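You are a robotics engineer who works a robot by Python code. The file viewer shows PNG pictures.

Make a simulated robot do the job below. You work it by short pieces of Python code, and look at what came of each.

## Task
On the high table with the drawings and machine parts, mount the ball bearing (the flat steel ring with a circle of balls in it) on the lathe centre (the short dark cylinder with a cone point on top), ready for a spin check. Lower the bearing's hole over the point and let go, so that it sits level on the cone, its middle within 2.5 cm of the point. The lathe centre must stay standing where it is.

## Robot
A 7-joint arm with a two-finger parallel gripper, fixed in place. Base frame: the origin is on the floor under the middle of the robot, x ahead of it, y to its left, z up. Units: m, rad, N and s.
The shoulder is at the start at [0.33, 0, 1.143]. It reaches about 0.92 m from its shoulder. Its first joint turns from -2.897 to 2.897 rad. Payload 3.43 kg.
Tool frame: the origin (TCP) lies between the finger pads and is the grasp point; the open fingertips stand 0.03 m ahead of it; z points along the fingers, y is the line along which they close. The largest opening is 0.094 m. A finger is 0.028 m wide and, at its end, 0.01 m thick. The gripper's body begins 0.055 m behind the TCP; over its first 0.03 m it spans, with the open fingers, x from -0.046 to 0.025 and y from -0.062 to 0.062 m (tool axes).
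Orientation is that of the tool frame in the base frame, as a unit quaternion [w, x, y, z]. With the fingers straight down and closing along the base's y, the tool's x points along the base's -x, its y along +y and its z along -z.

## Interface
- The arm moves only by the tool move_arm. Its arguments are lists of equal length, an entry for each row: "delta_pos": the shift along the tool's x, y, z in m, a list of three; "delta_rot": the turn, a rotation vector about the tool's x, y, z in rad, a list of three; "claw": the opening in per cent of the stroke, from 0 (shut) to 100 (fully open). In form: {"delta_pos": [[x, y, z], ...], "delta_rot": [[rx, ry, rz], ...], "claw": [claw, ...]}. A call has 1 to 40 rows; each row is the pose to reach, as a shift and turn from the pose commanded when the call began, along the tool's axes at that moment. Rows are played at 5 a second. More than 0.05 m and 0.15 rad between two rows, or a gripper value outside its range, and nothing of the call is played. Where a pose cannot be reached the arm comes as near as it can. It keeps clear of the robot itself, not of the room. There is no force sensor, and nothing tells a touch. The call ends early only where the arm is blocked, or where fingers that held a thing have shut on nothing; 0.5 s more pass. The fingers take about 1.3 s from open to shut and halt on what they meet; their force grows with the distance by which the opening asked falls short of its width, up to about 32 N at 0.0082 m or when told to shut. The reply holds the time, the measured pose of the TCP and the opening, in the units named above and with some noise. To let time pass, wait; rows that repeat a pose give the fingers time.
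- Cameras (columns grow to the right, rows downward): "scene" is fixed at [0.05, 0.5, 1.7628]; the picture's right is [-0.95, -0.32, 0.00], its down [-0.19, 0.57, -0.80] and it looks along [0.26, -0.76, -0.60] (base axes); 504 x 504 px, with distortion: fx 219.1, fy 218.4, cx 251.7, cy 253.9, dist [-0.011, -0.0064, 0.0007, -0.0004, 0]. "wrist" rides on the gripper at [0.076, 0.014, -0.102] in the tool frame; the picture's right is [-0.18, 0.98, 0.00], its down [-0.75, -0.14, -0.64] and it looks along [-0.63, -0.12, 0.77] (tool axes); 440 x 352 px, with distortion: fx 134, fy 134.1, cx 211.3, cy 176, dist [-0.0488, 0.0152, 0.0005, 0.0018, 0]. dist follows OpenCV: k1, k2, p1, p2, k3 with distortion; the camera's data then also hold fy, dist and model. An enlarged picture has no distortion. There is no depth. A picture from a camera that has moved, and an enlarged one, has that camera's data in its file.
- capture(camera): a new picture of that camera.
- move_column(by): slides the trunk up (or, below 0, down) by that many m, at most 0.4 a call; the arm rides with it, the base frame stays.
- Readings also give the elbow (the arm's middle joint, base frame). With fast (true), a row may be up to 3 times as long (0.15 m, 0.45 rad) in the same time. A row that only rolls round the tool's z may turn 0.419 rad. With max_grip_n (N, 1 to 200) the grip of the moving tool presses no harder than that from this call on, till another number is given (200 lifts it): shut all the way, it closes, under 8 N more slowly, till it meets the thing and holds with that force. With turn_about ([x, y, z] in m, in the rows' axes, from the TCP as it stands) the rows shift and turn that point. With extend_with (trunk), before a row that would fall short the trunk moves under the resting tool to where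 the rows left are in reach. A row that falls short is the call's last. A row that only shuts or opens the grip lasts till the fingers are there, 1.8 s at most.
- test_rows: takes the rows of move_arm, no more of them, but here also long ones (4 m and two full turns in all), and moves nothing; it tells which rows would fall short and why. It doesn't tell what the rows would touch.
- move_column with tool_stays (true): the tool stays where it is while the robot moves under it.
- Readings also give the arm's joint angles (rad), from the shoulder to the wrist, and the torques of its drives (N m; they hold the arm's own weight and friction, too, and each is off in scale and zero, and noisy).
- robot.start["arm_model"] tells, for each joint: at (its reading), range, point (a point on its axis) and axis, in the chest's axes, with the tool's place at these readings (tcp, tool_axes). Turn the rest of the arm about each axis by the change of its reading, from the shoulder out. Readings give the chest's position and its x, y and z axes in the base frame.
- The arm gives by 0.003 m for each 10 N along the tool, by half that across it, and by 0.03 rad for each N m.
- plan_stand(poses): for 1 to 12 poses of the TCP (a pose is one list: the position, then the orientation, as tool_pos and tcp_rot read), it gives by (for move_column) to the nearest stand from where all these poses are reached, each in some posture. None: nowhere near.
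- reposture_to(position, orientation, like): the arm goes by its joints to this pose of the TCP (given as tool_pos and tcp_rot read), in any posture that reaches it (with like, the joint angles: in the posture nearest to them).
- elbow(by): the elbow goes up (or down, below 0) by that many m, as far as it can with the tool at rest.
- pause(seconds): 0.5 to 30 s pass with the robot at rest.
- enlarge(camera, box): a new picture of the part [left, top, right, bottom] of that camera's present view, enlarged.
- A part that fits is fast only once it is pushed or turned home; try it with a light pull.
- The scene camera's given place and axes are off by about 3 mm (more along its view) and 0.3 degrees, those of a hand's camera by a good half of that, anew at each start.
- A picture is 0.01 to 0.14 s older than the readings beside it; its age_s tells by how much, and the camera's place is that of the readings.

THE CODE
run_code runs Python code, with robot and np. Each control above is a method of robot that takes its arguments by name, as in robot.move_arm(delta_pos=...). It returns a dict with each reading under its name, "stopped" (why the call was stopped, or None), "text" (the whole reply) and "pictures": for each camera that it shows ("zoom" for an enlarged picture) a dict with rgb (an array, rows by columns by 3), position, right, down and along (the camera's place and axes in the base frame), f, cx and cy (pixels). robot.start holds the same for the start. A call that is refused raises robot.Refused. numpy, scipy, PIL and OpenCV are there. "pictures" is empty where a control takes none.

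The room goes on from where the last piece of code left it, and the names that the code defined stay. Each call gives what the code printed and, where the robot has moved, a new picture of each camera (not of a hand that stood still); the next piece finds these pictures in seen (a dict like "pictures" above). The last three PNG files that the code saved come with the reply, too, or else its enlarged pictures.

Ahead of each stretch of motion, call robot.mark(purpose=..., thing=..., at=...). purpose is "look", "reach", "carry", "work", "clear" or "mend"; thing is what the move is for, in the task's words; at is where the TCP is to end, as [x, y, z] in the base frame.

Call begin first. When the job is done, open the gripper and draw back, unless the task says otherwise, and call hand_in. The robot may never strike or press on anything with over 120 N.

Request:
begin()

```text
The code runs in /workdir/runs/start0.
t: 0.0
tool_pos: [0.6249, -0.1967, 1.2889]
tcp_rot: [0.0, 0.0, 1.0, 0.0]
width: 0.094
joint angles: [-0.398, 2.065, 1.035, 1.62, -2.15, -2.011, -1.494]
joint torques: [-0.42, 15.57, -7.69, -4.16, -0.96, -0.12, 0.07]
elbow: [0.6352, 0.0936, 1.3355]
trunk travel left (down, up): [-0.338, 0.272]
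chest position: [0.3306, 0.0013, 1.1431]
chest axes: [[1.0, 0.0, -0.0002], [0.0, 1.0, 0.0], [0.0002, 0.0, 1.0]]
at 0 s; pictures: scene, wrist
```

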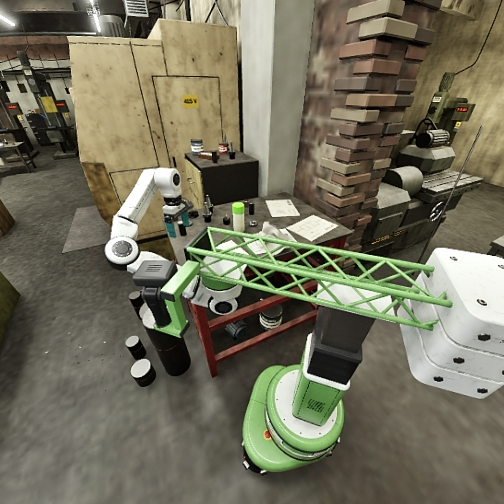

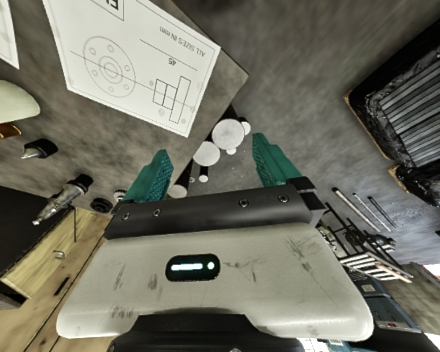

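```python
print(robot.start.keys())
for k,v in robot.start.items():
    if k not in('pictures',): print(k,v)
for c,p in robot.start['pictures'].items():
    print(c,{k:v for k,v in p.items() if k!='rgb'})
z1=robot.enlarge(camera='scene',box=[160,170,290,300])
z2=robot.enlarge(camera='wrist',box=[0,100,140,240])
z3=robot.enlarge(camera='scene',box=[170,180,250,260])
```

```text
dict_keys(['stopped', 'text', 't', 'tool_pos', 'tcp_rot', 'width', 'joint angles', 'joint torques', 'elbow', 'trunk travel left (down, up)', 'chest position', 'chest axes', 'pictures', 'arm_model'])
stopped None
text t: 0.0
tool_pos: [0.6249, -0.1967, 1.2889]
tcp_rot: [0.0, 0.0, 1.0, 0.0]
width: 0.094
joint angles: [-0.398, 2.065, 1.035, 1.62, -2.15, -2.011, -1.494]
joint torques: [-0.42, 15.57, -7.69, -4.16, -0.96, -0.12, 0.07]
elbow: [0.6352, 0.0936, 1.3355]
trunk travel left (down, up): [-0.338, 0.272]
chest position: [0.3306, 0.0013, 1.1431]
chest axes: [[1.0, 0.0, -0.0002], [0.0, 1.0, 0.0], [0.0002, 0.0, 1.0]]
t 0.0
tool_pos [0.6249, -0.1967, 1.2889]
tcp_rot [0.0, 0.0, 1.0, 0.0]
width 0.094
joint angles [-0.398, 2.065, 1.035, 1.62, -2.15, -2.011, -1.494]
joint torques [-0.42, 15.57, -7.69, -4.16, -0.96, -0.12, 0.07]
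elbow [0.6352, 0.0936, 1.3355]
trunk travel left (down, up) [-0.338, 0.272]
chest position [0.3306, 0.0013, 1.1431]
chest axes [[1.0, 0.0, -0.0002], [0.0, 1.0, 0.0], [0.0002, 0.0, 1.0]]
arm_model {'at': [-0.39724, 2.06403, 1.03568, 1.62019, -2.14955, -2.00992, -1.49348], 'range': [[-2.86234, 2.86234], [-1.15192, 2.16421], [-2.56563, 2.56563], [0.03491, 2.56563], [-2.86234, 2.86234], [-2.00713, 2.00713], [-3.00197, 3.00197]], 'point': [[-0.0002, 0.0, 0.1003], [-0.0002, 0.0, 0.0003], [0.0902, 0.0379, 0.053], [0.3052, 0.0932, 0.1928], [0.3432, 0.0093, 0.2562], [0.2944, -0.1976, 0.3513], [0.2944, -0.1976, 0.2813]], 'axis': [[0.0002, 0.0, -1.0], [0.3869, -0.9221, 0.0001], [0.8121, 0.3408, 0.4736], [0.573, -0.3126, -0.7576], [0.0699, -0.9024, 0.4252], [-0.997, -0.0773, -0.0002], [0.0002, 0.0, -1.0]], 'slides': [False, False, False, False, False, False, False], 'tcp': [0.2945, -0.1976, 0.1463], 'tool_axes': [[-1.0, 0.0, -0.0002], [0.0, 1.0, 0.0], [0.0002, 0.0, -1.0]]}
scene {'position': array([0.05  , 0.5   , 1.7628]), 'right': array([-0.9476, -0.3194,  0.    ]), 'down': array([-0.1912,  0.5671, -0.8011]), 'along': array([ 0.2559, -0.7592, -0.5985]), 'f': 219.1, 'cx': 251.7, 'cy': 253.9, 'fy': 218.4, 'dist': array([-0.011 , -0.0064,  0.0007, -0.0004,  0.    ]), 'model': 'radial', 'age_s': 0.032}
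wrist {'position': array([ 0.5487, -0.1824,  1.3897]), 'right': array([ 0.1833,  0.9831, -0.    ]), 'down': array([ 0.7544, -0.1406,  0.6412]), 'along': array([ 0.6303, -0.1175, -0.7674]), 'f': 134.0, 'cx': 211.3, 'cy': 176.0, 'fy': 134.1, 'dist': array([-0.0488,  0.0152,  0.0005,  0.0018,  0.    ]), 'model': 'radial', 'age_s': 0.027}
at 0 s; pictures: 002_zoom.png, 003_zoom.png, 004_zoom.png
```

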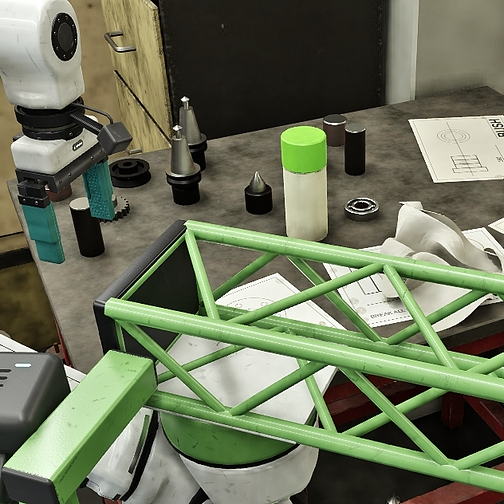

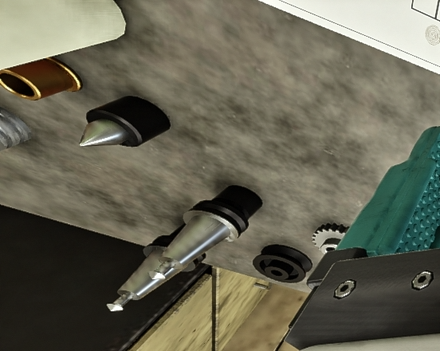

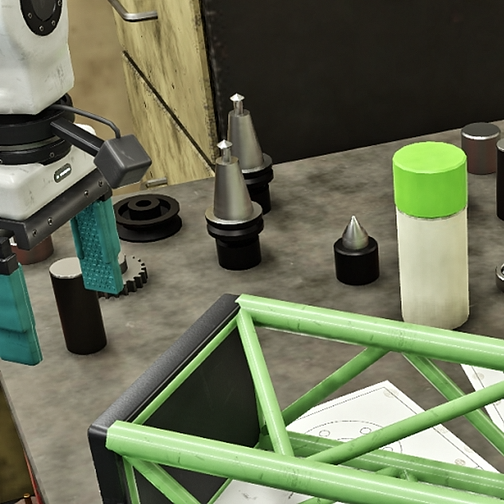

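```python
Z={}
for n,z in (('z1',z1),('z2',z2),('z3',z3)):
    Z[n]=z['pictures']['zoom']; print(n,{k:v for k,v in Z[n].items() if k!='rgb'})
Z['b']=robot.enlarge(camera='scene',box=[238,208,268,238])['pictures']['zoom']
Z['c']=robot.enlarge(camera='scene',box=[212,204,242,234])['pictures']['zoom']
Z['wc']=robot.enlarge(camera='wrist',box=[10,120,70,180])['pictures']['zoom']
for n in ('b','c','wc'): print(n,{k:v for k,v in Z[n].items() if k!='rgb'},Z[n]['rgb'].shape)
```

```text
z1 {'position': array([0.05  , 0.5   , 1.7628]), 'right': array([-0.9476, -0.3194,  0.    ]), 'down': array([-0.1912,  0.5671, -0.8011]), 'along': array([ 0.2559, -0.7592, -0.5985]), 'f': 844.0, 'cx': 355.3, 'cy': 325.7, 'age_s': 0.032}
z2 {'position': array([ 0.5487, -0.1824,  1.3897]), 'right': array([ 0.1833,  0.9831, -0.    ]), 'down': array([ 0.7544, -0.1406,  0.6412]), 'along': array([ 0.6303, -0.1175, -0.7674]), 'f': 321.4, 'cx': 555.2, 'cy': 190.6, 'age_s': 0.027}
z3 {'position': array([0.05  , 0.5   , 1.7628]), 'right': array([-0.9476, -0.3194,  0.    ]), 'down': array([-0.1912,  0.5671, -0.8011]), 'along': array([ 0.2559, -0.7592, -0.5985]), 'f': 1370.4, 'cx': 513.5, 'cy': 465.6, 'age_s': 0.032}
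b {'position': array([0.05  , 0.5   , 1.7628]), 'right': array([-0.9476, -0.3194,  0.    ]), 'down': array([-0.1912,  0.5671, -0.8011]), 'along': array([ 0.2559, -0.7592, -0.5985]), 'f': 3014.9, 'cx': 234.0, 'cy': 678.7, 'age_s': 0.032} (504, 504, 3)
c {'position': array([0.05  , 0.5   , 1.7628]), 'right': array([-0.9476, -0.3194,  0.    ]), 'down': array([-0.1912,  0.5671, -0.8011]), 'along': array([ 0.2559, -0.7592, -0.5985]), 'f': 3014.9, 'cx': 592.6, 'cy': 734.2, 'age_s': 0.032} (504, 504, 3)
wc {'position': array([ 0.5487, -0.1824,  1.3897]), 'right': array([ 0.1833,  0.9831, -0.    ]), 'down': array([ 0.7544, -0.1406,  0.6412]), 'along': array([ 0.6303, -0.1175, -0.7674]), 'f': 749.9, 'cx': 1217.9, 'cy': 327.6, 'age_s': 0.027} (351, 440, 3)
at 0 s; pictures: 005_zoom.png, 006_zoom.png, 007_zoom.png
```

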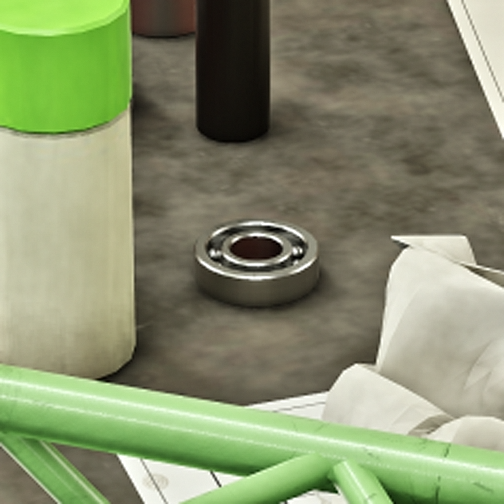

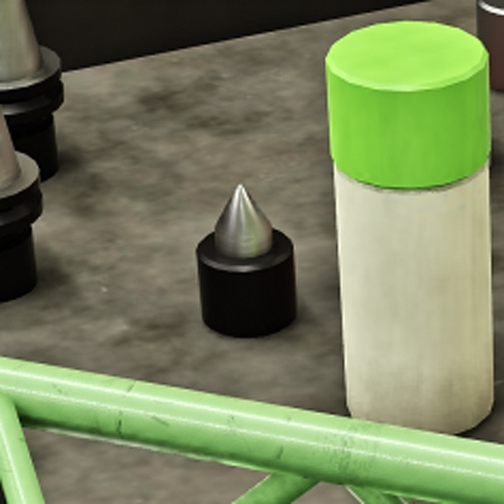

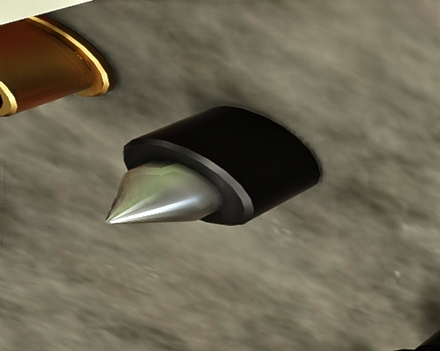

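```python
import cv2
from scipy.spatial.transform import Rotation as Ro
def ray(p,u,v):
    if 'dist' in p:
        K=np.array([[p['f'],0,p['cx']],[0,p.get('fy',p['f']),p['cy']],[0,0,1]])
        x,y=cv2.undistortPointsIter(np.array([[[u,v]]],float),K,np.array(p['dist']),None,None,(3,100,1e-9))[0,0]
    else: x,y=(u-p['cx'])/p['f'],(v-p['cy'])/p['f']
    d=x*p['right']+y*p['down']+p['along']
    return np.array(p['position']),d/np.linalg.norm(d)
def proj(p,X):
    X=np.atleast_2d(X)-p['position']
    c=np.stack([X@p['right'],X@p['down'],X@p['along']],1)
    if 'dist' in p:
        K=np.array([[p['f'],0,p['cx']],[0,p.get('fy',p['f']),p['cy']],[0,0,1]])
        return cv2.projectPoints(c,np.zeros(3),np.zeros(3),K,np.array(p['dist']))[0][:,0]
    return c[:,:2]/c[:,2:]*p['f']+[p['cx'],p['cy']]
def tri(*rays):
    A=sum(np.eye(3)-np.outer(d,d) for o,d in rays); b=sum((np.eye(3)-np.outer(d,d))@o for o,d in rays)
    X=np.linalg.solve(A,b)
    return X,[float(np.linalg.norm(np.cross(X-o,d))) for o,d in rays]
def onz(p,u,v,z):
    o,d=ray(p,u,v); return o+d*(z-o[2])/d[2]
np.set_printoptions(precision=4,suppress=True)
tip,e=tri(ray(Z['c'],240,184),ray(Z['wc'],106,222)); print(tip,e)
for z in np.arange(0.85,1.15,0.01):
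    print(round(z,3),proj(Z['c'],[tip[0],tip[1],z]),proj(Z['wc'],[tip[0],tip[1],z]))
```

```text
[ 0.6319 -0.6957  1.1071] [0.00038628344825512764, 0.0003862834482555575]
0.85 [[273.7472 624.9569]] [[521.4911  27.1576]]
0.86 [[272.5523 609.4238]] [[511.199   31.9776]]
0.87 [[271.3483 593.7739]] [[500.598   36.9421]]
0.88 [[270.1353 578.0058]] [[489.6742  42.0578]]
0.89 [[268.9131 562.1181]] [[478.4125  47.3318]]
0.9 [[267.6815 546.1096]] [[466.7971  52.7714]]
0.91 [[266.4406 529.9787]] [[454.8109  58.3847]]
0.92 [[265.1901 513.7242]] [[442.4359  64.18  ]]
0.93 [[263.9301 497.3446]] [[429.653   70.1664]]
0.94 [[262.6602 480.8384]] [[416.4415  76.3535]]
0.95 [[261.3806 464.2041]] [[402.7797  82.7514]]
0.96 [[260.0909 447.4403]] [[388.644   89.3713]]
0.97 [[258.7912 430.5455]] [[374.0094  96.2249]]
0.98 [[257.4813 413.5181]] [[358.8489 103.3247]]
0.99 [[256.1611 396.3565]] [[343.1338 110.6842]]
1.0 [[254.8304 379.0591]] [[326.833 118.318]]
1.01 [[253.4891 361.6244]] [[309.9132 126.2418]]
1.02 [[252.1372 344.0507]] [[292.3383 134.4723]]
1.03 [[250.7744 326.3363]] [[274.0697 143.0277]]
1.04 [[249.4007 308.4795]] [[255.0654 151.9276]]
1.05 [[248.0159 290.4786]] [[235.28   161.1933]]
1.06 [[246.6199 272.3318]] [[214.6645 170.8478]]
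1.07 [[245.2125 254.0374]] [[193.1653 180.916 ]]
1.08 [[243.7936 235.5936]] [[170.7246 191.4253]]
1.09 [[242.3631 216.9985]] [[147.279  202.4051]]
1.1 [[240.9208 198.2502]] [[122.7594 213.8878]]
1.11 [[239.4666 179.3469]] [[ 97.0905 225.9089]]
1.12 [[238.0003 160.2866]] [[ 70.1893 238.507 ]]
1.13 [[236.5217 141.0673]] [[ 41.9651 251.7247]]
1.14 [[235.0308 121.6872]] [[ 12.3177 265.6089]]
at 0 s; pictures: none, as the robot has not moved
```

```python
from PIL import Image
zt=1.039
b=Z['b']
for h in (0.012,0.015,0.018):
    c=onz(b,257,248,zt+h); print(h,c, onz(b,195,248,zt+h),onz(b,319,248,zt+h),onz(b,257,219,zt+h),onz(b,257,279,zt+h),onz(b,257,306,zt))
print('black cyl',onz(b,233,122,zt), onz(b,197,122,zt), onz(b,270,122,zt))
c=Z['c']
print('can base',onz(c,420,400,zt),onz(c,346,400,zt),onz(c,494,400,zt))
cb=onz(c,420,400,zt)
for z in (1.2,1.21,1.22,1.23): print(z,proj(c,[cb[0],cb[1],z]))
print('rag',onz(b,392,238,zt+0.03),onz(b,340,380,zt+0.02))
Z['b2']=robot.enlarge(camera='scene',box=[225,185,305,265])['pictures']['zoom']
Z['all']=robot.enlarge(camera='scene',box=[150,120,370,340])['pictures']['zoom']
Z['w2']=robot.enlarge(camera='wrist',box=[0,50,110,160])['pictures']['zoom']
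```

```text
0.012 [ 0.4558 -0.7391  1.051 ] [ 0.4845 -0.7294  1.051 ] [ 0.4272 -0.7488  1.051 ] [ 0.4651 -0.7673  1.051 ] [ 0.4462 -0.7099  1.051 ] [ 0.4446 -0.7053  1.039 ]
0.015 [ 0.4541 -0.7339  1.054 ] [ 0.4827 -0.7243  1.054 ] [ 0.4256 -0.7435  1.054 ] [ 0.4634 -0.762   1.054 ] [ 0.4445 -0.7048  1.054 ] [ 0.4446 -0.7053  1.039 ]
0.018 [ 0.4524 -0.7287  1.057 ] [ 0.4808 -0.7191  1.057 ] [ 0.424  -0.7382  1.057 ] [ 0.4616 -0.7566  1.057 ] [ 0.4429 -0.6997  1.057 ] [ 0.4446 -0.7053  1.039 ]
black cyl [ 0.5183 -0.8876  1.039 ] [ 0.5365 -0.8815  1.039 ] [ 0.4996 -0.8939  1.039 ]
can base [ 0.5205 -0.6414  1.039 ] [ 0.5536 -0.6303  1.039 ] [ 0.4875 -0.6525  1.039 ]
1.2 [[407.4318  81.9403]]
1.21 [[406.5908  60.6504]]
1.22 [[405.7422  39.1663]]
1.23 [[404.8858  17.4852]]
rag [ 0.3875 -0.7378  1.069 ] [ 0.3774 -0.6207  1.059 ]
at 0 s; pictures: 008_zoom.png, 009_zoom.png, 010_zoom.png
```

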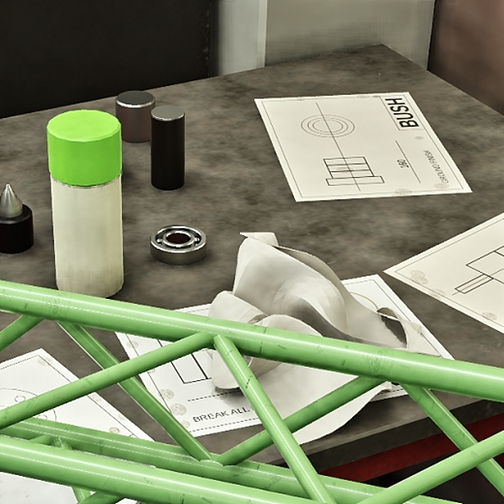

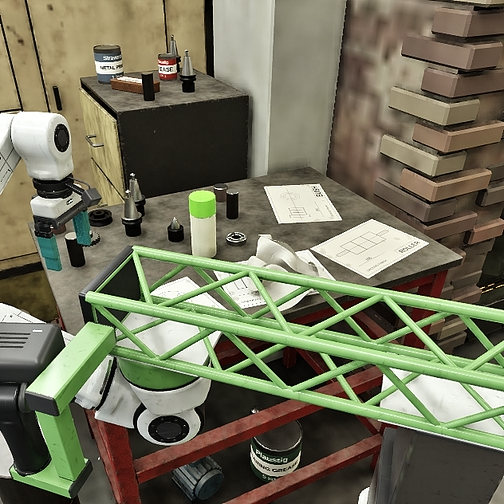

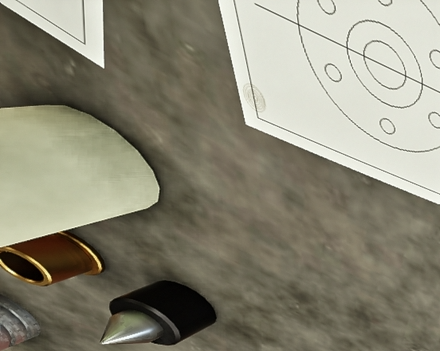

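```python
Z['g']=robot.enlarge(camera='scene',box=[135,160,220,245])['pictures']['zoom']
Z['f']=robot.enlarge(camera='scene',box=[158,198,202,242])['pictures']['zoom']
Z['wf']=robot.enlarge(camera='wrist',box=[100,90,340,260])['pictures']['zoom']
z3p,z2p=Z['z3'],Z['z2']
print('holder1 tip',tri(ray(z3p,224,141),ray(z2p,155,277)))
print('holder1 tip alt',tri(ray(z3p,224,141),ray(z2p,111,309)))
print('holder2 tip',tri(ray(z3p,237,94),ray(z2p,155,277)))
print('holder1 base',onz(z3p,240,259,zt),'holder2 base',onz(z3p,250,206,zt))
print('bush base',onz(z2p,62,78,zt))
print('pulley',tri(ray(z3p,145,203),ray(z2p,278,269)))
print('cyl',onz(z3p,86,343,zt))
print('paper corner',tri(ray(z3p,387,381),ray(Z['w2'],246,124)))
print('paper corner2',tri(ray(Z['b2'],117,334),ray(Z['w2'],104,68)))
```

```text
holder1 tip (array([ 0.7709, -0.6883,  1.1731]), [0.0016328117371190846, 0.0016328117371190024])
holder1 tip alt (array([ 0.7027, -0.5615,  1.2477]), [0.013230973793322807, 0.013230973793323213])
holder2 tip (array([ 0.8231, -0.8107,  1.1462]), [0.025446723159720182, 0.025446723159720023])
holder1 base [ 0.7679 -0.6832  1.039 ] holder2 base [ 0.8185 -0.8046  1.039 ]
bush base [ 0.5787 -0.7398  1.039 ]
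pulley (array([ 0.8246, -0.6047,  1.1329]), [0.0013798016707212365, 0.0013798016707208198])
cyl [ 0.8312 -0.4759  1.039 ]
paper corner (array([ 0.5227, -0.5178,  1.0321]), [4.8477806706736e-05, 4.8477806706397534e-05])
paper corner2 (array([ 0.4753, -0.6031,  1.0113]), [0.0032748122246189053, 0.0032748122246188185])
at 0 s; pictures: 011_zoom.png, 012_zoom.png, 013_zoom.png
```

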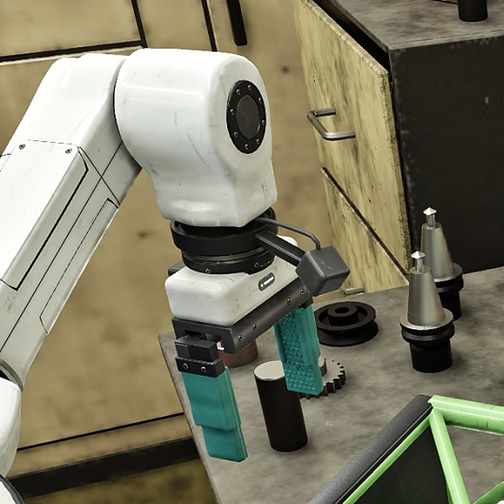

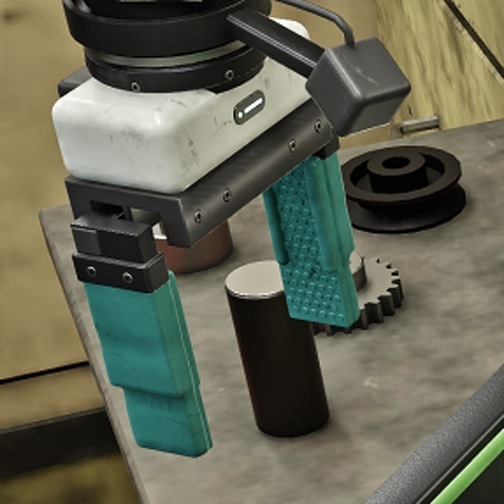

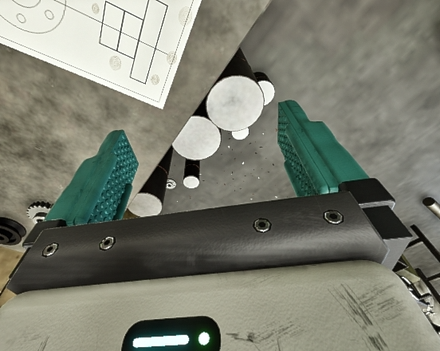

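```python
def Rq(q): return Ro.from_quat([q[1],q[2],q[3],q[0]]).as_matrix()
def qR(R):
    q=Ro.from_matrix(R).as_quat(); return [q[3],q[0],q[1],q[2]]
P0=np.array(robot.start['tool_pos']);R0=Rq(robot.start['tcp_rot'])
def onplane(p,u,v,X,n):
    o,d=ray(p,u,v); return o+d*((X-o)@n)/(d@n)
for nm,pts,y in (('f',[(289,317),(345,327),(350,250),(272,258)],-0.047),('f',[(135,447),(200,458),(110,386),(178,396)],0.057),('wf',[(122,130),(138,163)],-0.047),('wf',[(279,102),(277,140)],0.047)):
    for u,v in pts:
        X=onplane(Z[nm],u,v,P0+R0@[0,y,0],R0[:,1]); print(nm,(u,v),R0.T@(X-P0))
am=robot.start['arm_model']
AT=np.array(am['at']);PT=np.array(am['point']);AX=np.array(am['axis']);RG=np.array(am['range'])
CH=np.array(robot.start['chest position'])
def fk(q,ch=CH):
    R=np.eye(3);t=np.zeros(3);pts=[]
    for i in range(7):
        pts.append(R@PT[i]+t+ch)
        Ri=Ro.from_rotvec(AX[i]/np.linalg.norm(AX[i])*(q[i]-AT[i])).as_matrix()
        t=R@(PT[i]-Ri@PT[i])+t;R=R@Ri
    return R@np.array(am['tcp'])+t+ch,R@np.array(am['tool_axes']).T,np.array(pts)
for q4 in (0.035,0.2,0.3,0.4,0.5,0.6,0.8,1.0):
    q=AT.copy();q[3]=q4;p,R,pts=fk(q);print(q4,np.linalg.norm(pts[5]-pts[1]))
def ori(phi,th):
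    phi,th=np.radians([phi,th]);w=np.array([np.cos(phi),np.sin(phi),0]);up=np.array([0,0,1.])
    z=-(w*np.sin(th)+up*np.cos(th));x=-w*np.cos(th)+up*np.sin(th)
    return np.stack([x,np.cross(z,x),z],1)
B=np.array([0.454,-0.734,1.0465]);C=np.array([0.632,-0.696,1.085])
for th in (0,10,15,20,25,30):
    for ph1,ph2 in ((135,75),(145,65),(125,85)):
        o=[]
        for X,ph in ((B,ph1),(C,ph2)):
            for flip in (1,-1):
                R=ori(ph,th)*[flip,flip,1];p=X-R[:,2]*0.025
                r=robot.plan_stand(poses=[list(p)+qR(R)]);o.append(r.get('by'))
        print(th,ph1,ph2,o)
print(r)
```

```text
f (289, 317) [-0.0112 -0.047   0.0282]
f (345, 327) [ 0.015  -0.047   0.0281]
f (350, 250) [ 0.0245 -0.047  -0.0083]
f (272, 258) [-0.0133 -0.047   0.0016]
f (135, 447) [-0.0111  0.057   0.0283]
f (200, 458) [0.0176 0.057  0.0273]
f (110, 386) [-0.0152  0.057   0.0025]
f (178, 396) [0.0146 0.057  0.0011]
wf (122, 130) [ 0.0177 -0.047   0.0256]
wf (138, 163) [-0.008  -0.047   0.0267]
wf (279, 102) [0.014  0.047  0.0344]
wf (277, 140) [-0.0147  0.047   0.0384]
0.035 0.7031846109996881
0.2 0.701248550751883
0.3 0.6977662680779745
0.4 0.6925513278350344
0.5 0.6856170244525659
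0.6 0.6769810479100514
0.8 0.6546966039683944
1.0 0.6259259781258925
0 135 75 [None, None, None, None]
0 145 65 [None, None, None, None]
0 125 85 [None, None, None, None]
10 135 75 [None, None, None, None]
10 145 65 [None, None, None, None]
10 125 85 [None, None, None, None]
15 135 75 [None, None, None, None]
15 145 65 [None, None, None, None]
15 125 85 [None, None, None, None]
20 135 75 [None, None, None, None]
20 145 65 [None, None, None, None]
20 125 85 [0.1, 0.1, None, None]
25 135 75 [0.1, 0.1, None, None]
25 145 65 [0.1, 0.1, None, None]
25 125 85 [0.1, 0.1, 0.1, 0.1]
30 135 75 [0.1, 0.1, 0.1, 0.1]
30 145 65 [0.1, 0.1, None, None]
30 125 85 [0.1, 0.1, 0.1, 0.1]
{'stopped': None, 'text': 'by: 0.1', 'by': 0.1, 'pictures': {}}
at 0 s; pictures: scene, wrist
```

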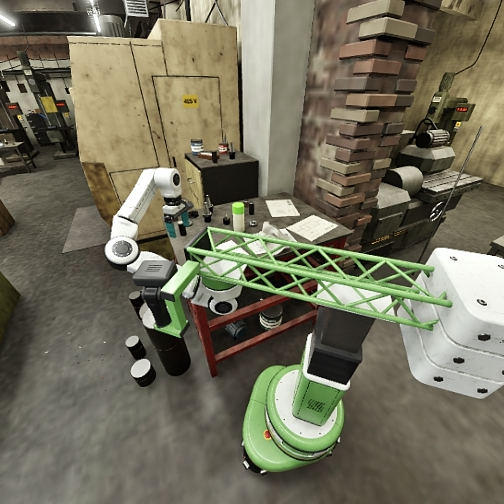

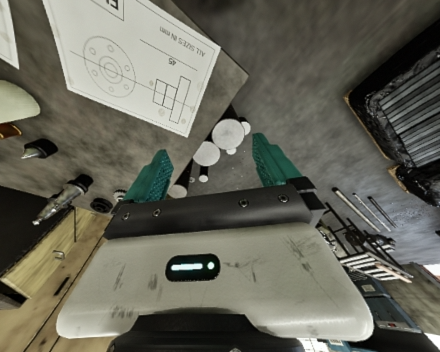

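```python
def box(x,y,z,n=0.005):
    g=[np.linspace(a,b,max(2,int(abs(b-a)/n)+1)) for a,b in (x,y,z)]
    return np.stack(np.meshgrid(*g),-1).reshape(-1,3)
def cyl(r,z):
    a=np.linspace(0,2*np.pi,36);zz=np.linspace(z[0],z[1],12)
    return np.array([[r*np.cos(t),r*np.sin(t),h] for t in a for h in zz])
def hand(w):
    P={}
    P['fing']=np.vstack([box((-.014,.014),(s*w/2,s*(w/2+.01)),(0,.03)) for s in(1,-1)]+[box((-.019,.019),(s*w/2,s*(w/2+.015)),(-.055,0)) for s in(1,-1)])
    P['body']=np.vstack([box((-.046,.025),(-.062,.062),(-.085,-.055)),box((-.05,.03),(-.058,.058),(-.112,-.085)),cyl(.047,(-.15,-.11)),cyl(.06,(-.26,-.15))])
    al=np.array([-.63,-.12,.77]);rt=np.array([-.18,.98,0]);dn=np.array([-.75,-.14,-.64])
    P['cam']=np.array([.076,.014,-.102])+box((-.017,.017),(-.017,.017),(-.032,0.0))@np.stack([rt,dn,al])
    return P
OBS={'can':(0.5205,-0.6414,0.035,1.215),'h1':(0.77,-0.686,0.032,1.10),'h1t':(0.77,-0.686,0.02,1.175),'h2':(0.82,-0.805,0.03,1.175),'bush':(0.579,-0.745,0.022,1.085),'cyl':(0.518,-0.888,0.02,1.13)}
def dcyl(X,o):
    dr=np.hypot(X[:,0]-o[0],X[:,1]-o[1])-o[2];dz=X[:,2]-o[3]
    return np.where((dr<0)&(dz<0),np.maximum(dr,dz),np.hypot(np.maximum(dr,0),np.maximum(dz,0))).min()
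def grasp(Xb,ph,th,flip=-1,lift=0.002,back=0.003):
    R=ori(ph,th);w=np.array([np.cos(np.radians(ph)),np.sin(np.radians(ph)),0])
    p=np.array(Xb)+[0,0,lift]+back*w-R@[-.014,0,.03]
    return p,R*[flip,flip,1]
H=hand(0.08)
Bb=np.array([0.454,-0.734,zt]);Cb=np.array([0.632,-0.696,1.076])
for th in (22,25,28,30,33):
    for nm,X,phs in (('pick',Bb,(125,135,145,155)),('place',Cb,(70,80,90,100))):
        for ph in phs:
            p,R=grasp(X,ph,th);W=p-R[:,2]*0.205
            A=np.vstack(list(H.values()))@R.T+p
            cam=H['cam']@R.T+p
            print(th,nm,ph,'dist %.3f / %.3f'%(np.linalg.norm(W-CH),np.linalg.norm(W-CH-[0,0,.1])),{k:round(dcyl(A,o),3) for k,o in OBS.items() if dcyl(A,o)<0.06},'cam low',cam[cam[:,2].argmin()])
```

```text
22 pick 125 dist 0.687 / 0.676 {'can': np.float64(0.011), 'bush': np.float64(0.052)} cam low [ 0.3846 -0.6354  1.1242]
22 pick 135 dist 0.694 / 0.684 {'can': np.float64(0.016), 'bush': np.float64(0.057)} cam low [ 0.3686 -0.649   1.1242]
22 pick 145 dist 0.704 / 0.693 {'can': np.float64(0.017)} cam low [ 0.3551 -0.6651  1.1242]
22 pick 155 dist 0.715 / 0.705 {'can': np.float64(0.015)} cam low [ 0.3447 -0.6833  1.1242]
22 place 70 dist 0.722 / 0.707 {'can': np.float64(0.026), 'h1': np.float64(0.049), 'h1t': np.float64(0.044), 'bush': np.float64(0.02)} cam low [ 0.673  -0.5827  1.1612]
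22 place 80 dist 0.714 / 0.698 {'can': np.float64(0.022), 'h1': np.float64(0.049), 'h1t': np.float64(0.052), 'bush': np.float64(0.013)} cam low [ 0.6527 -0.5773  1.1612]
22 place 90 dist 0.707 / 0.691 {'can': np.float64(0.015), 'h1': np.float64(0.051), 'h1t': np.float64(0.056), 'bush': np.float64(0.005)} cam low [ 0.6317 -0.5755  1.1612]
22 place 100 dist 0.702 / 0.686 {'can': np.float64(0.007), 'h1': np.float64(0.053), 'h1t': np.float64(0.056), 'bush': np.float64(0.002)} cam low [ 0.6108 -0.5774  1.1612]
25 pick 125 dist 0.676 / 0.666 {'can': np.float64(0.011), 'bush': np.float64(0.052)} cam low [ 0.3822 -0.632   1.1179]
25 pick 135 dist 0.685 / 0.675 {'can': np.float64(0.016), 'bush': np.float64(0.058)} cam low [ 0.3656 -0.646   1.1179]
25 pick 145 dist 0.696 / 0.686 {'can': np.float64(0.017)} cam low [ 0.3517 -0.6627  1.1179]
25 pick 155 dist 0.708 / 0.699 {'can': np.float64(0.015)} cam low [ 0.3409 -0.6816  1.1179]
25 place 70 dist 0.714 / 0.699 {'can': np.float64(0.026), 'h1': np.float64(0.048), 'h1t': np.float64(0.044), 'bush': np.float64(0.021)} cam low [ 0.6744 -0.5787  1.1549]
25 place 80 dist 0.704 / 0.689 {'can': np.float64(0.022), 'h1': np.float64(0.048), 'h1t': np.float64(0.052), 'bush': np.float64(0.014)} cam low [ 0.6534 -0.5731  1.1549]
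25 place 90 dist 0.696 / 0.680 {'can': np.float64(0.015), 'h1': np.float64(0.051), 'h1t': np.float64(0.056), 'bush': np.float64(0.007)} cam low [ 0.6317 -0.5713  1.1549]
25 place 100 dist 0.690 / 0.675 {'can': np.float64(0.005), 'h1': np.float64(0.053), 'h1t': np.float64(0.056), 'bush': np.float64(0.003)} cam low [ 0.6101 -0.5732  1.1549]
28 pick 125 dist 0.665 / 0.656 {'can': np.float64(0.011), 'bush': np.float64(0.053)} cam low [ 0.38   -0.6288  1.1114]
28 pick 135 dist 0.675 / 0.666 {'can': np.float64(0.016), 'bush': np.float64(0.058)} cam low [ 0.3629 -0.6433  1.1114]
28 pick 145 dist 0.688 / 0.679 {'can': np.float64(0.017)} cam low [ 0.3485 -0.6605  1.1114]
28 pick 155 dist 0.702 / 0.693 {'can': np.float64(0.016)} cam low [ 0.3374 -0.6799  1.1114]
28 place 70 dist 0.706 / 0.691 {'can': np.float64(0.026), 'h1': np.float64(0.047), 'h1t': np.float64(0.044), 'bush': np.float64(0.022)} cam low [ 0.6757 -0.5751  1.1484]
28 place 80 dist 0.694 / 0.679 {'can': np.float64(0.022), 'h1': np.float64(0.048), 'h1t': np.float64(0.052), 'bush': np.float64(0.015)} cam low [ 0.654  -0.5693  1.1484]
28 place 90 dist 0.685 / 0.670 {'can': np.float64(0.015), 'h1': np.float64(0.051), 'h1t': np.float64(0.056), 'bush': np.float64(0.008)} cam low [ 0.6317 -0.5674  1.1484]
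28 place 100 dist 0.678 / 0.664 {'can': np.float64(0.004), 'h1': np.float64(0.054), 'h1t': np.float64(0.056), 'bush': np.float64(0.004)} cam low [ 0.6094 -0.5694  1.1484]
30 pick 125 dist 0.658 / 0.649 {'can': np.float64(0.011), 'bush': np.float64(0.053)} cam low [ 0.3787 -0.6269  1.107 ]
30 pick 135 dist 0.669 / 0.660 {'can': np.float64(0.016), 'bush': np.float64(0.059)} cam low [ 0.3612 -0.6416  1.107 ]
30 pick 145 dist 0.683 / 0.674 {'can': np.float64(0.017)} cam low [ 0.3466 -0.6591  1.107 ]
30 pick 155 dist 0.698 / 0.690 {'can': np.float64(0.017)} cam low [ 0.3352 -0.6789  1.107 ]
30 place 70 dist 0.700 / 0.686 {'can': np.float64(0.026), 'h1': np.float64(0.046), 'h1t': np.float64(0.044), 'bush': np.float64(0.023)} cam low [ 0.6765 -0.5729  1.144 ]
30 place 80 dist 0.687 / 0.673 {'can': np.float64(0.022), 'h1': np.float64(0.048), 'h1t': np.float64(0.052), 'bush': np.float64(0.016)} cam low [ 0.6545 -0.567   1.144 ]
30 place 90 dist 0.677 / 0.663 {'can': np.float64(0.015), 'h1': np.float64(0.052), 'h1t': np.float64(0.056), 'bush': np.float64(0.009)} cam low [ 0.6317 -0.5651  1.144 ]
30 place 100 dist 0.671 / 0.656 {'can': np.float64(0.003), 'h1': np.float64(0.054), 'h1t': np.float64(0.056), 'bush': np.float64(0.005)} cam low [ 0.609  -0.5671  1.144 ]
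33 pick 125 dist 0.648 / 0.640 {'can': np.float64(0.011), 'bush': np.float64(0.054)} cam low [ 0.3768 -0.6242  1.1002]
33 pick 135 dist 0.660 / 0.652 {'can': np.float64(0.016), 'bush': np.float64(0.06)} cam low [ 0.3589 -0.6393  1.1002]
33 pick 145 dist 0.675 / 0.667 {'can': np.float64(0.017)} cam low [ 0.3439 -0.6572  1.1002]
33 pick 155 dist 0.693 / 0.685 {'can': np.float64(0.019)} cam low [ 0.3322 -0.6775  1.1002]
33 place 70 dist 0.692 / 0.679 {'can': np.float64(0.026), 'h1': np.float64(0.045), 'h1t': np.float64(0.044), 'bush': np.float64(0.024)} cam low [ 0.6776 -0.5698  1.1372]
33 place 80 dist 0.678 / 0.665 {'can': np.float64(0.022), 'h1': np.float64(0.048), 'h1t': np.float64(0.052), 'bush': np.float64(0.017)} cam low [ 0.655  -0.5638  1.1372]
33 place 90 dist 0.667 / 0.653 {'can': np.float64(0.015), 'h1': np.float64(0.052), 'h1t': np.float64(0.056), 'bush': np.float64(0.011)} cam low [ 0.6317 -0.5618  1.1372]
33 place 100 dist 0.659 / 0.645 {'can': np.float64(0.003), 'h1': np.float64(0.054), 'h1t': np.float64(0.057), 'bush': np.float64(0.006)} cam low [ 0.6084 -0.5639  1.1372]
at 0 s; pictures: none, as the robot has not moved
```

```python
from scipy.optimize import least_squares
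def ik(p,R,q0,ch,wq=0.003):
    def f(q):
        pp,RR,_=fk(q,ch);return np.r_[(pp-p)*3,Ro.from_matrix(RR@R.T).as_rotvec(),wq*(q-q0)]
    s=least_squares(f,np.clip(q0,RG[:,0]+1e-3,RG[:,1]-1e-3),bounds=(RG[:,0],RG[:,1]));return s.x,np.linalg.norm(s.fun[:6])
ch=CH+[0,0,.17]
pg,Rg=grasp(Bb,138,28);pp_,Rp=grasp(Cb,80,28)
q=AT.copy()
for k in range(1,11): q,e=ik(P0,R0,q,CH+[0,0,.017*k])
print(q,e)
way=[(P0,R0),(pg+[0,0.02,.19],Rg),(pg,Rg),(pg+[0,0,.19],Rg),(pp_+[0,0,.15],Rp),(pp_,Rp)]
for (a,Ra),(b_,Rb) in zip(way,way[1:]):
    rv=Ro.from_matrix(Rb@Ra.T).as_rotvec()
    for s in np.linspace(0.1,1,10): q,e=ik(a+(b_-a)*s,Ro.from_rotvec(rv*s).as_matrix()@Ra,q,ch)
    print(b_,q,round(e,4),fk(q,ch)[2][3])
print(robot.plan_stand(poses=[list(p)+qR(R) for p,R in way[1:]]))
Z['rag']=robot.enlarge(camera='scene',box=[240,212,300,272])['pictures']['zoom']
Z['b3']=robot.enlarge(camera='scene',box=[233,203,275,245])['pictures']['zoom']
Z['c3']=robot.enlarge(camera='scene',box=[205,195,250,240])['pictures']['zoom']
```

```text
[-0.4407  1.8159  1.2344  1.9761 -1.9353 -1.7706 -1.6142] 6.699019938654824e-07
[ 0.4505 -0.7108  1.2641] [ 1.0702  1.846   1.6547  0.7034 -1.3927 -1.4758 -1.035 ] 0.0 [ 0.4694 -0.3305  1.4112]
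[ 0.4505 -0.7308  1.0741] [ 1.1275  1.5762  1.7461  0.6244 -1.2811 -1.2299 -1.1083] 0.0 [ 0.4562 -0.3496  1.3089]
[ 0.4505 -0.7308  1.2641] [ 1.1653  1.8248  1.6579  0.51   -1.3775 -1.4588 -0.9358] 0.0 [ 0.4381 -0.3441  1.4035]
[ 0.6328 -0.6913  1.2611] [ 0.7999  1.6972  1.3719  0.4095 -1.6872 -1.3439  0.5403] 0.0 [ 0.5598 -0.2876  1.3675]
[ 0.6328 -0.6913  1.1111] [ 0.7333  1.4766  1.4206  0.5548 -1.6277 -1.1361  0.5161] 0.0 [ 0.5804 -0.2737  1.2841]
{'stopped': None, 'text': 'by: None', 'by': None, 'pictures': {}}
at 0 s; pictures: scene, wrist, 088_zoom.png, 089_zoom.png, 090_zoom.png
```

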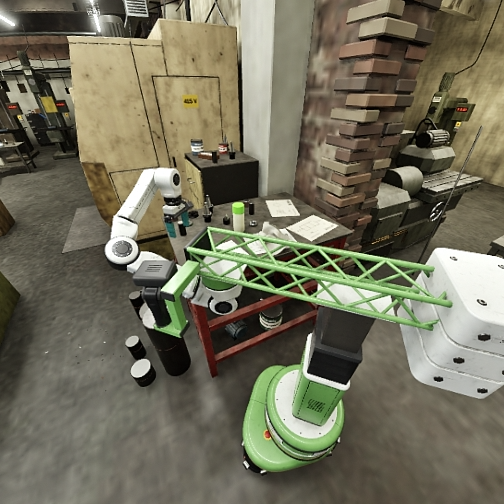

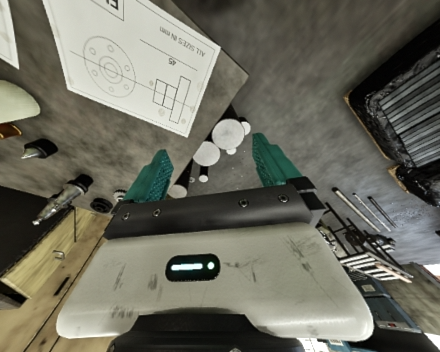

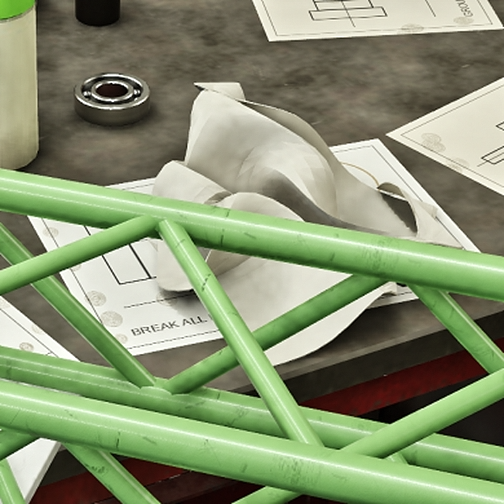

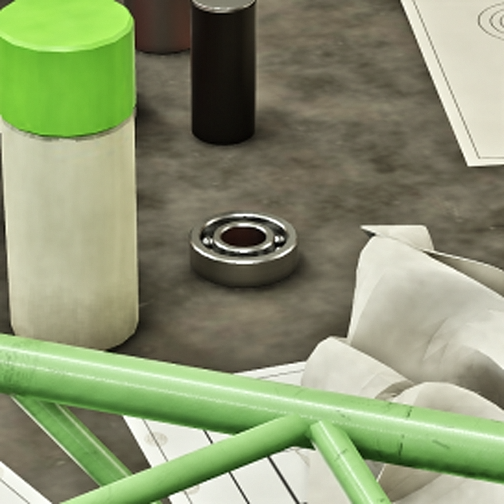

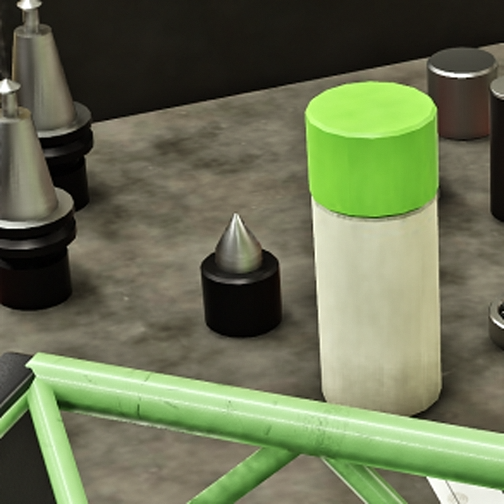

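```python
for th in (28,30):
    pg,Rg=grasp(Bb,138,th);pp_,Rp=grasp(Cb,80,th)
    for i,(p,R) in enumerate([(pg,Rg),(pg+[0,0,.16],Rg),(pp_+[0,0,.12],Rp),(pp_+[0,0,.06],Rp),(pp_,Rp)]):
        print(th,i,robot.plan_stand(poses=[list(p)+qR(R)])['by'],[round(np.linalg.norm(p-R[:,2]*.205-CH-[0,0,h]),3) for h in (0,.05,.1,.15,.2,.25)])
    pm,Rm=grasp([.56,-.72,1.21],105,th)
    print(robot.plan_stand(poses=[list(p)+qR(R) for p,R in [(pg,Rg),(pg+[0,0,.16],Rg),(pm,Rm),(pp_+[0,0,.06],Rp),(pp_,Rp)]])['by'])
def rows(poses,P,R):
    return dict(delta_pos=[(R.T@(p-P)).tolist() for p,_,_ in poses],delta_rot=[Ro.from_matrix(R.T@r).as_rotvec().tolist() for _,r,_ in poses],claw=[float(c) for _,_,c in poses])
pg,Rg=grasp(Bb,138,28);pp_,Rp=grasp(Cb,80,28)
print(robot.test_rows(**rows([(pg+[0,.1,.15],Rg,85),(pg,Rg,85),(pp_,Rp,85),(pp_+[0,0,.02],Rp,85),(pp_+[0,0,.04],Rp,85)],P0,R0))['text'])
```

```text
28 0 0.1 [np.float64(0.679), np.float64(0.672), np.float64(0.67), np.float64(0.671), np.float64(0.675), np.float64(0.684)]
28 1 0.2 [np.float64(0.723), np.float64(0.705), np.float64(0.691), np.float64(0.681), np.float64(0.673), np.float64(0.67)]
28 2 0.2 [np.float64(0.729), np.float64(0.712), np.float64(0.698), np.float64(0.688), np.float64(0.681), np.float64(0.678)]
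28 3 0.2 [np.float64(0.709), np.float64(0.696), np.float64(0.686), np.float64(0.68), np.float64(0.678), np.float64(0.679)]
28 4 0.1 [np.float64(0.694), np.float64(0.685), np.float64(0.679), np.float64(0.678), np.float64(0.68), np.float64(0.685)]
0.2
30 0 0.1 [np.float64(0.673), np.float64(0.667), np.float64(0.664), np.float64(0.665), np.float64(0.67), np.float64(0.679)]
30 1 0.2 [np.float64(0.716), np.float64(0.699), np.float64(0.685), np.float64(0.675), np.float64(0.668), np.float64(0.664)]
30 2 0.2 [np.float64(0.722), np.float64(0.705), np.float64(0.692), np.float64(0.682), np.float64(0.675), np.float64(0.672)]
30 3 0.2 [np.float64(0.703), np.float64(0.69), np.float64(0.68), np.float64(0.674), np.float64(0.672), np.float64(0.673)]
30 4 0.1 [np.float64(0.687), np.float64(0.679), np.float64(0.673), np.float64(0.672), np.float64(0.674), np.float64(0.68)]
0.2
every row is in reach
at 0 s; pictures: scene, wrist
```

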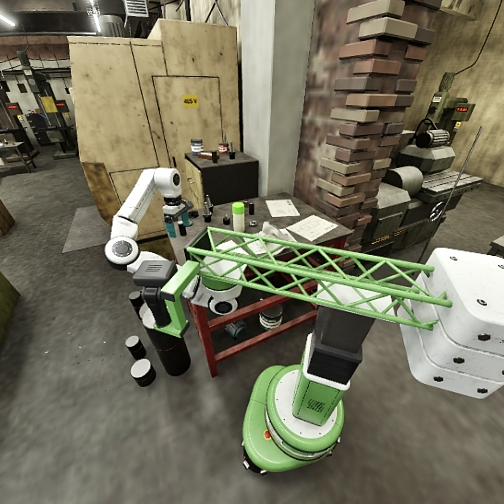

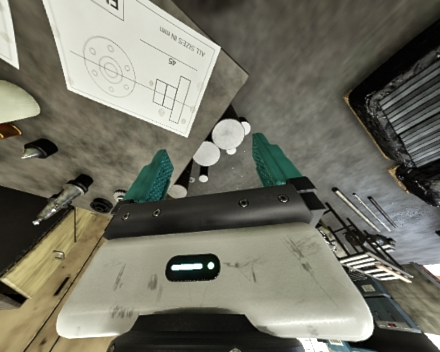

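```python
from scipy.interpolate import CubicSpline,PchipInterpolator
from scipy.spatial.transform import RotationSpline
def path(keys,step=0.035,rstep=0.1,nmin=4):
    ps=np.array([k[0] for k in keys]);Rs=Ro.from_matrix(np.array([k[1] for k in keys]));cs=[k[2] for k in keys]
    d=[max(np.linalg.norm(ps[i+1]-ps[i])/step,(Rs[i+1]*Rs[i].inv()).magnitude()/rstep,1e-3) for i in range(len(ps)-1)]
    t=np.r_[0,np.cumsum(d)];n=max(nmin,int(np.ceil(t[-1]*1.35)))
    u=np.arange(1,n+1)/n;s=(0.3*u+0.7*(3*u**2-2*u**3))*t[-1];s[-1]=t[-1]
    rv=(Rs*Rs[0].inv()).as_rotvec()
    return list(zip(PchipInterpolator(t,ps)(s),(Ro.from_rotvec(PchipInterpolator(t,rv)(s))*Rs[0]).as_matrix(),np.interp(s,t,cs)))
def clear(poses,extra=None):
    out={}
    for p,R,c in poses:
        A=np.vstack(list(hand(max(c*0.00094,0.06)).values())+([extra] if extra is not None else []))@R.T+p
        for k,o in OBS.items(): out[k]=min(out.get(k,9),round(float(dcyl(A,o)),3))
    return out
def show(r):
    for k in ('stopped','t','tool_pos','tcp_rot','width','joint angles','joint torques','elbow','chest position'): print(k,r.get(k))
robot.mark(purpose='reach',thing='ball bearing',at=[float(x) for x in pg])
r=robot.move_column(by=0.2,tool_stays=True);print(r['text'])
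P=np.array(r['tool_pos']);R=Rq(r['tcp_rot'])
pre=pg+[-0.012,0.014,0.10]
Rmid=Ro.from_rotvec(0.8*Ro.from_matrix(Rg@R.T).as_rotvec()).as_matrix()@R
pl=path([(P,R,100),(np.array([0.445,-0.58,1.275]),Rmid,92),(pre,Rg,88)])
print(len(pl),clear(pl));print(robot.test_rows(**rows(pl,P,R))['text'])
```

```text
t: 3.4
tool_pos: [0.6257, -0.1979, 1.2874]
tcp_rot: [-0.001, 0.0, 1.0, 0.0]
width: 0.094
joint angles: [-0.445, 1.775, 1.285, 2.014, -1.883, -1.735, -1.625]
joint torques: [-0.4, 16.66, -8.56, -2.77, -1.2, -0.09, 0.09]
elbow: [0.6708, 0.1246, 1.4294]
trunk travel left (down, up): [-0.538, 0.072]
chest position: [0.3302, 0.0001, 1.3413]
chest axes: [[1.0, 0.0, -0.0002], [0.0, 1.0, 0.0], [0.0002, 0.0, 1.0]]
23 {'can': -0.007, 'h1': 0.252, 'h1t': 0.258, 'h2': 0.315, 'bush': 0.104, 'cyl': 0.131}
every row is in reach
at 3 s; pictures: scene, wrist
```

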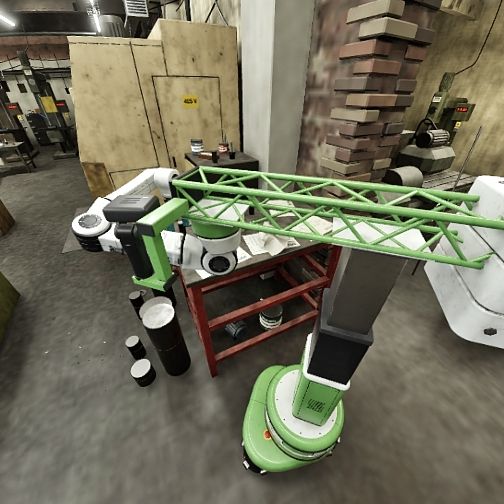

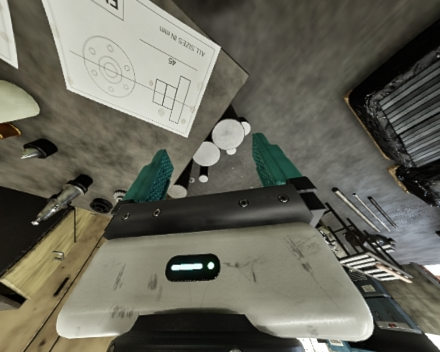

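```python
pre=pg+[-0.018,0.012,0.135]
pl=path([(P,R,100),(np.array([0.475,-0.56,1.285]),Rmid,92),(np.array([0.434,-0.69,1.26]),Rg,88),(pre,Rg,88)])
cl=clear(pl);print(len(pl),cl);t=robot.test_rows(**rows(pl,P,R))['text'];print(t)
if cl['can']>0.018 and t.startswith('every'):
    r=robot.move_arm(**rows(pl,P,R));show(r);print(pre,qR(Rg))
```

```text
23 {'can': 0.019, 'h1': 0.267, 'h1t': 0.264, 'h2': 0.32, 'bush': 0.132, 'cyl': 0.144}
every row is in reach
stopped None
t 8.5
tool_pos [0.4334, -0.7178, 1.2102]
tcp_rot [0.226, 0.348, 0.906, -0.085]
width 0.0823
joint angles [1.082, 1.723, 1.655, 0.759, -1.295, -1.408, -1.131]
joint torques [0.31, 26.31, -6.83, -1.96, -0.35, 0.26, -0.03]
elbow [0.4696, -0.3404, 1.3979]
chest position [0.3304, 0.0001, 1.3432]
[ 0.4325 -0.7188  1.2091] [np.float64(0.2258535464729493), np.float64(0.3477228898780969), np.float64(0.9058490979651569), np.float64(-0.08669705367616515)]
at 9 s; pictures: scene, wrist
```

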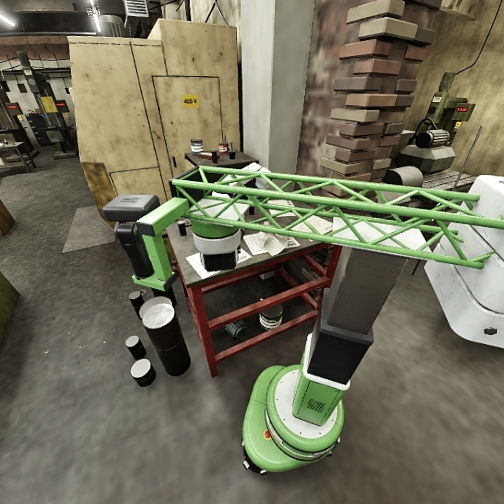

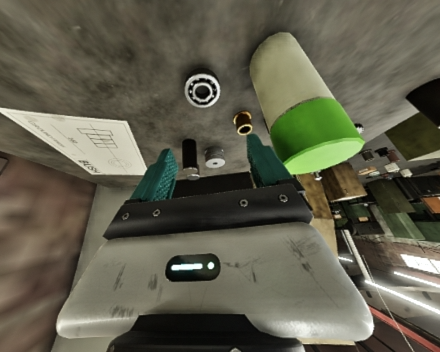

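```python
Pc,Rc=pre.copy(),Rg.copy()
W1=seen['wrist'];print({k:v for k,v in W1.items() if k!='rgb'})
for h in (0,0.02,0.04,0.06,0.08,0.1):
    X=onz(Z['b'],392,238,zt+h);X2=onz(Z['b'],355,365,zt+h);print(h,X,proj(W1,X),X2,proj(W1,X2))
Z['wb']=robot.enlarge(camera='wrist',box=[170,62,236,118])['pictures']['zoom']
Z['wcan']=robot.enlarge(camera='wrist',box=[220,20,400,190])['pictures']['zoom']
Z['s2']=robot.enlarge(camera='scene',box=[215,165,315,265])['pictures']['zoom']
```

```text
{'position': array([ 0.356 , -0.6296,  1.2642]), 'right': array([0.7786, 0.6213, 0.0881]), 'down': array([ 0.1759, -0.3509,  0.9197]), 'along': array([ 0.6024, -0.7005, -0.3826]), 'f': 134.0, 'cx': 211.3, 'cy': 176.0, 'fy': 134.1, 'dist': array([-0.0488,  0.0152,  0.0005,  0.0018,  0.    ]), 'model': 'radial', 'age_s': 0.041}
0 [ 0.4021 -0.7913  1.039 ] [[162.8257  94.0405]] [ 0.3841 -0.6676  1.039 ] [[190.3116 -11.916 ]]
0.02 [ 0.3924 -0.7556  1.059 ] [[164.4847  80.6189]] [ 0.3748 -0.6354  1.059 ] [[201.9127 -94.3641]]
0.04 [ 0.3827 -0.7199  1.079 ] [[166.9755  60.5291]] [ 0.3656 -0.6031  1.079 ] [[ 246.7092 -596.9094]]
0.06 [ 0.3729 -0.6842  1.099 ] [[171.0016  26.6579]] [ 0.3564 -0.5708  1.099 ] [[  7539.5628 -56560.9638]]
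0.08 [ 0.3632 -0.6486  1.119 ] [[177.6828 -51.3615]] [ 0.3471 -0.5386  1.119 ] [[-138103.2511  627474.4523]]
0.1 [ 0.3535 -0.6129  1.139 ] [[  187.0244 -1087.7123]] [ 0.3379 -0.5063  1.139 ] [[-141.0887 1292.4699]]
at 9 s; pictures: 112_zoom.png, 113_zoom.png, 114_zoom.png
```

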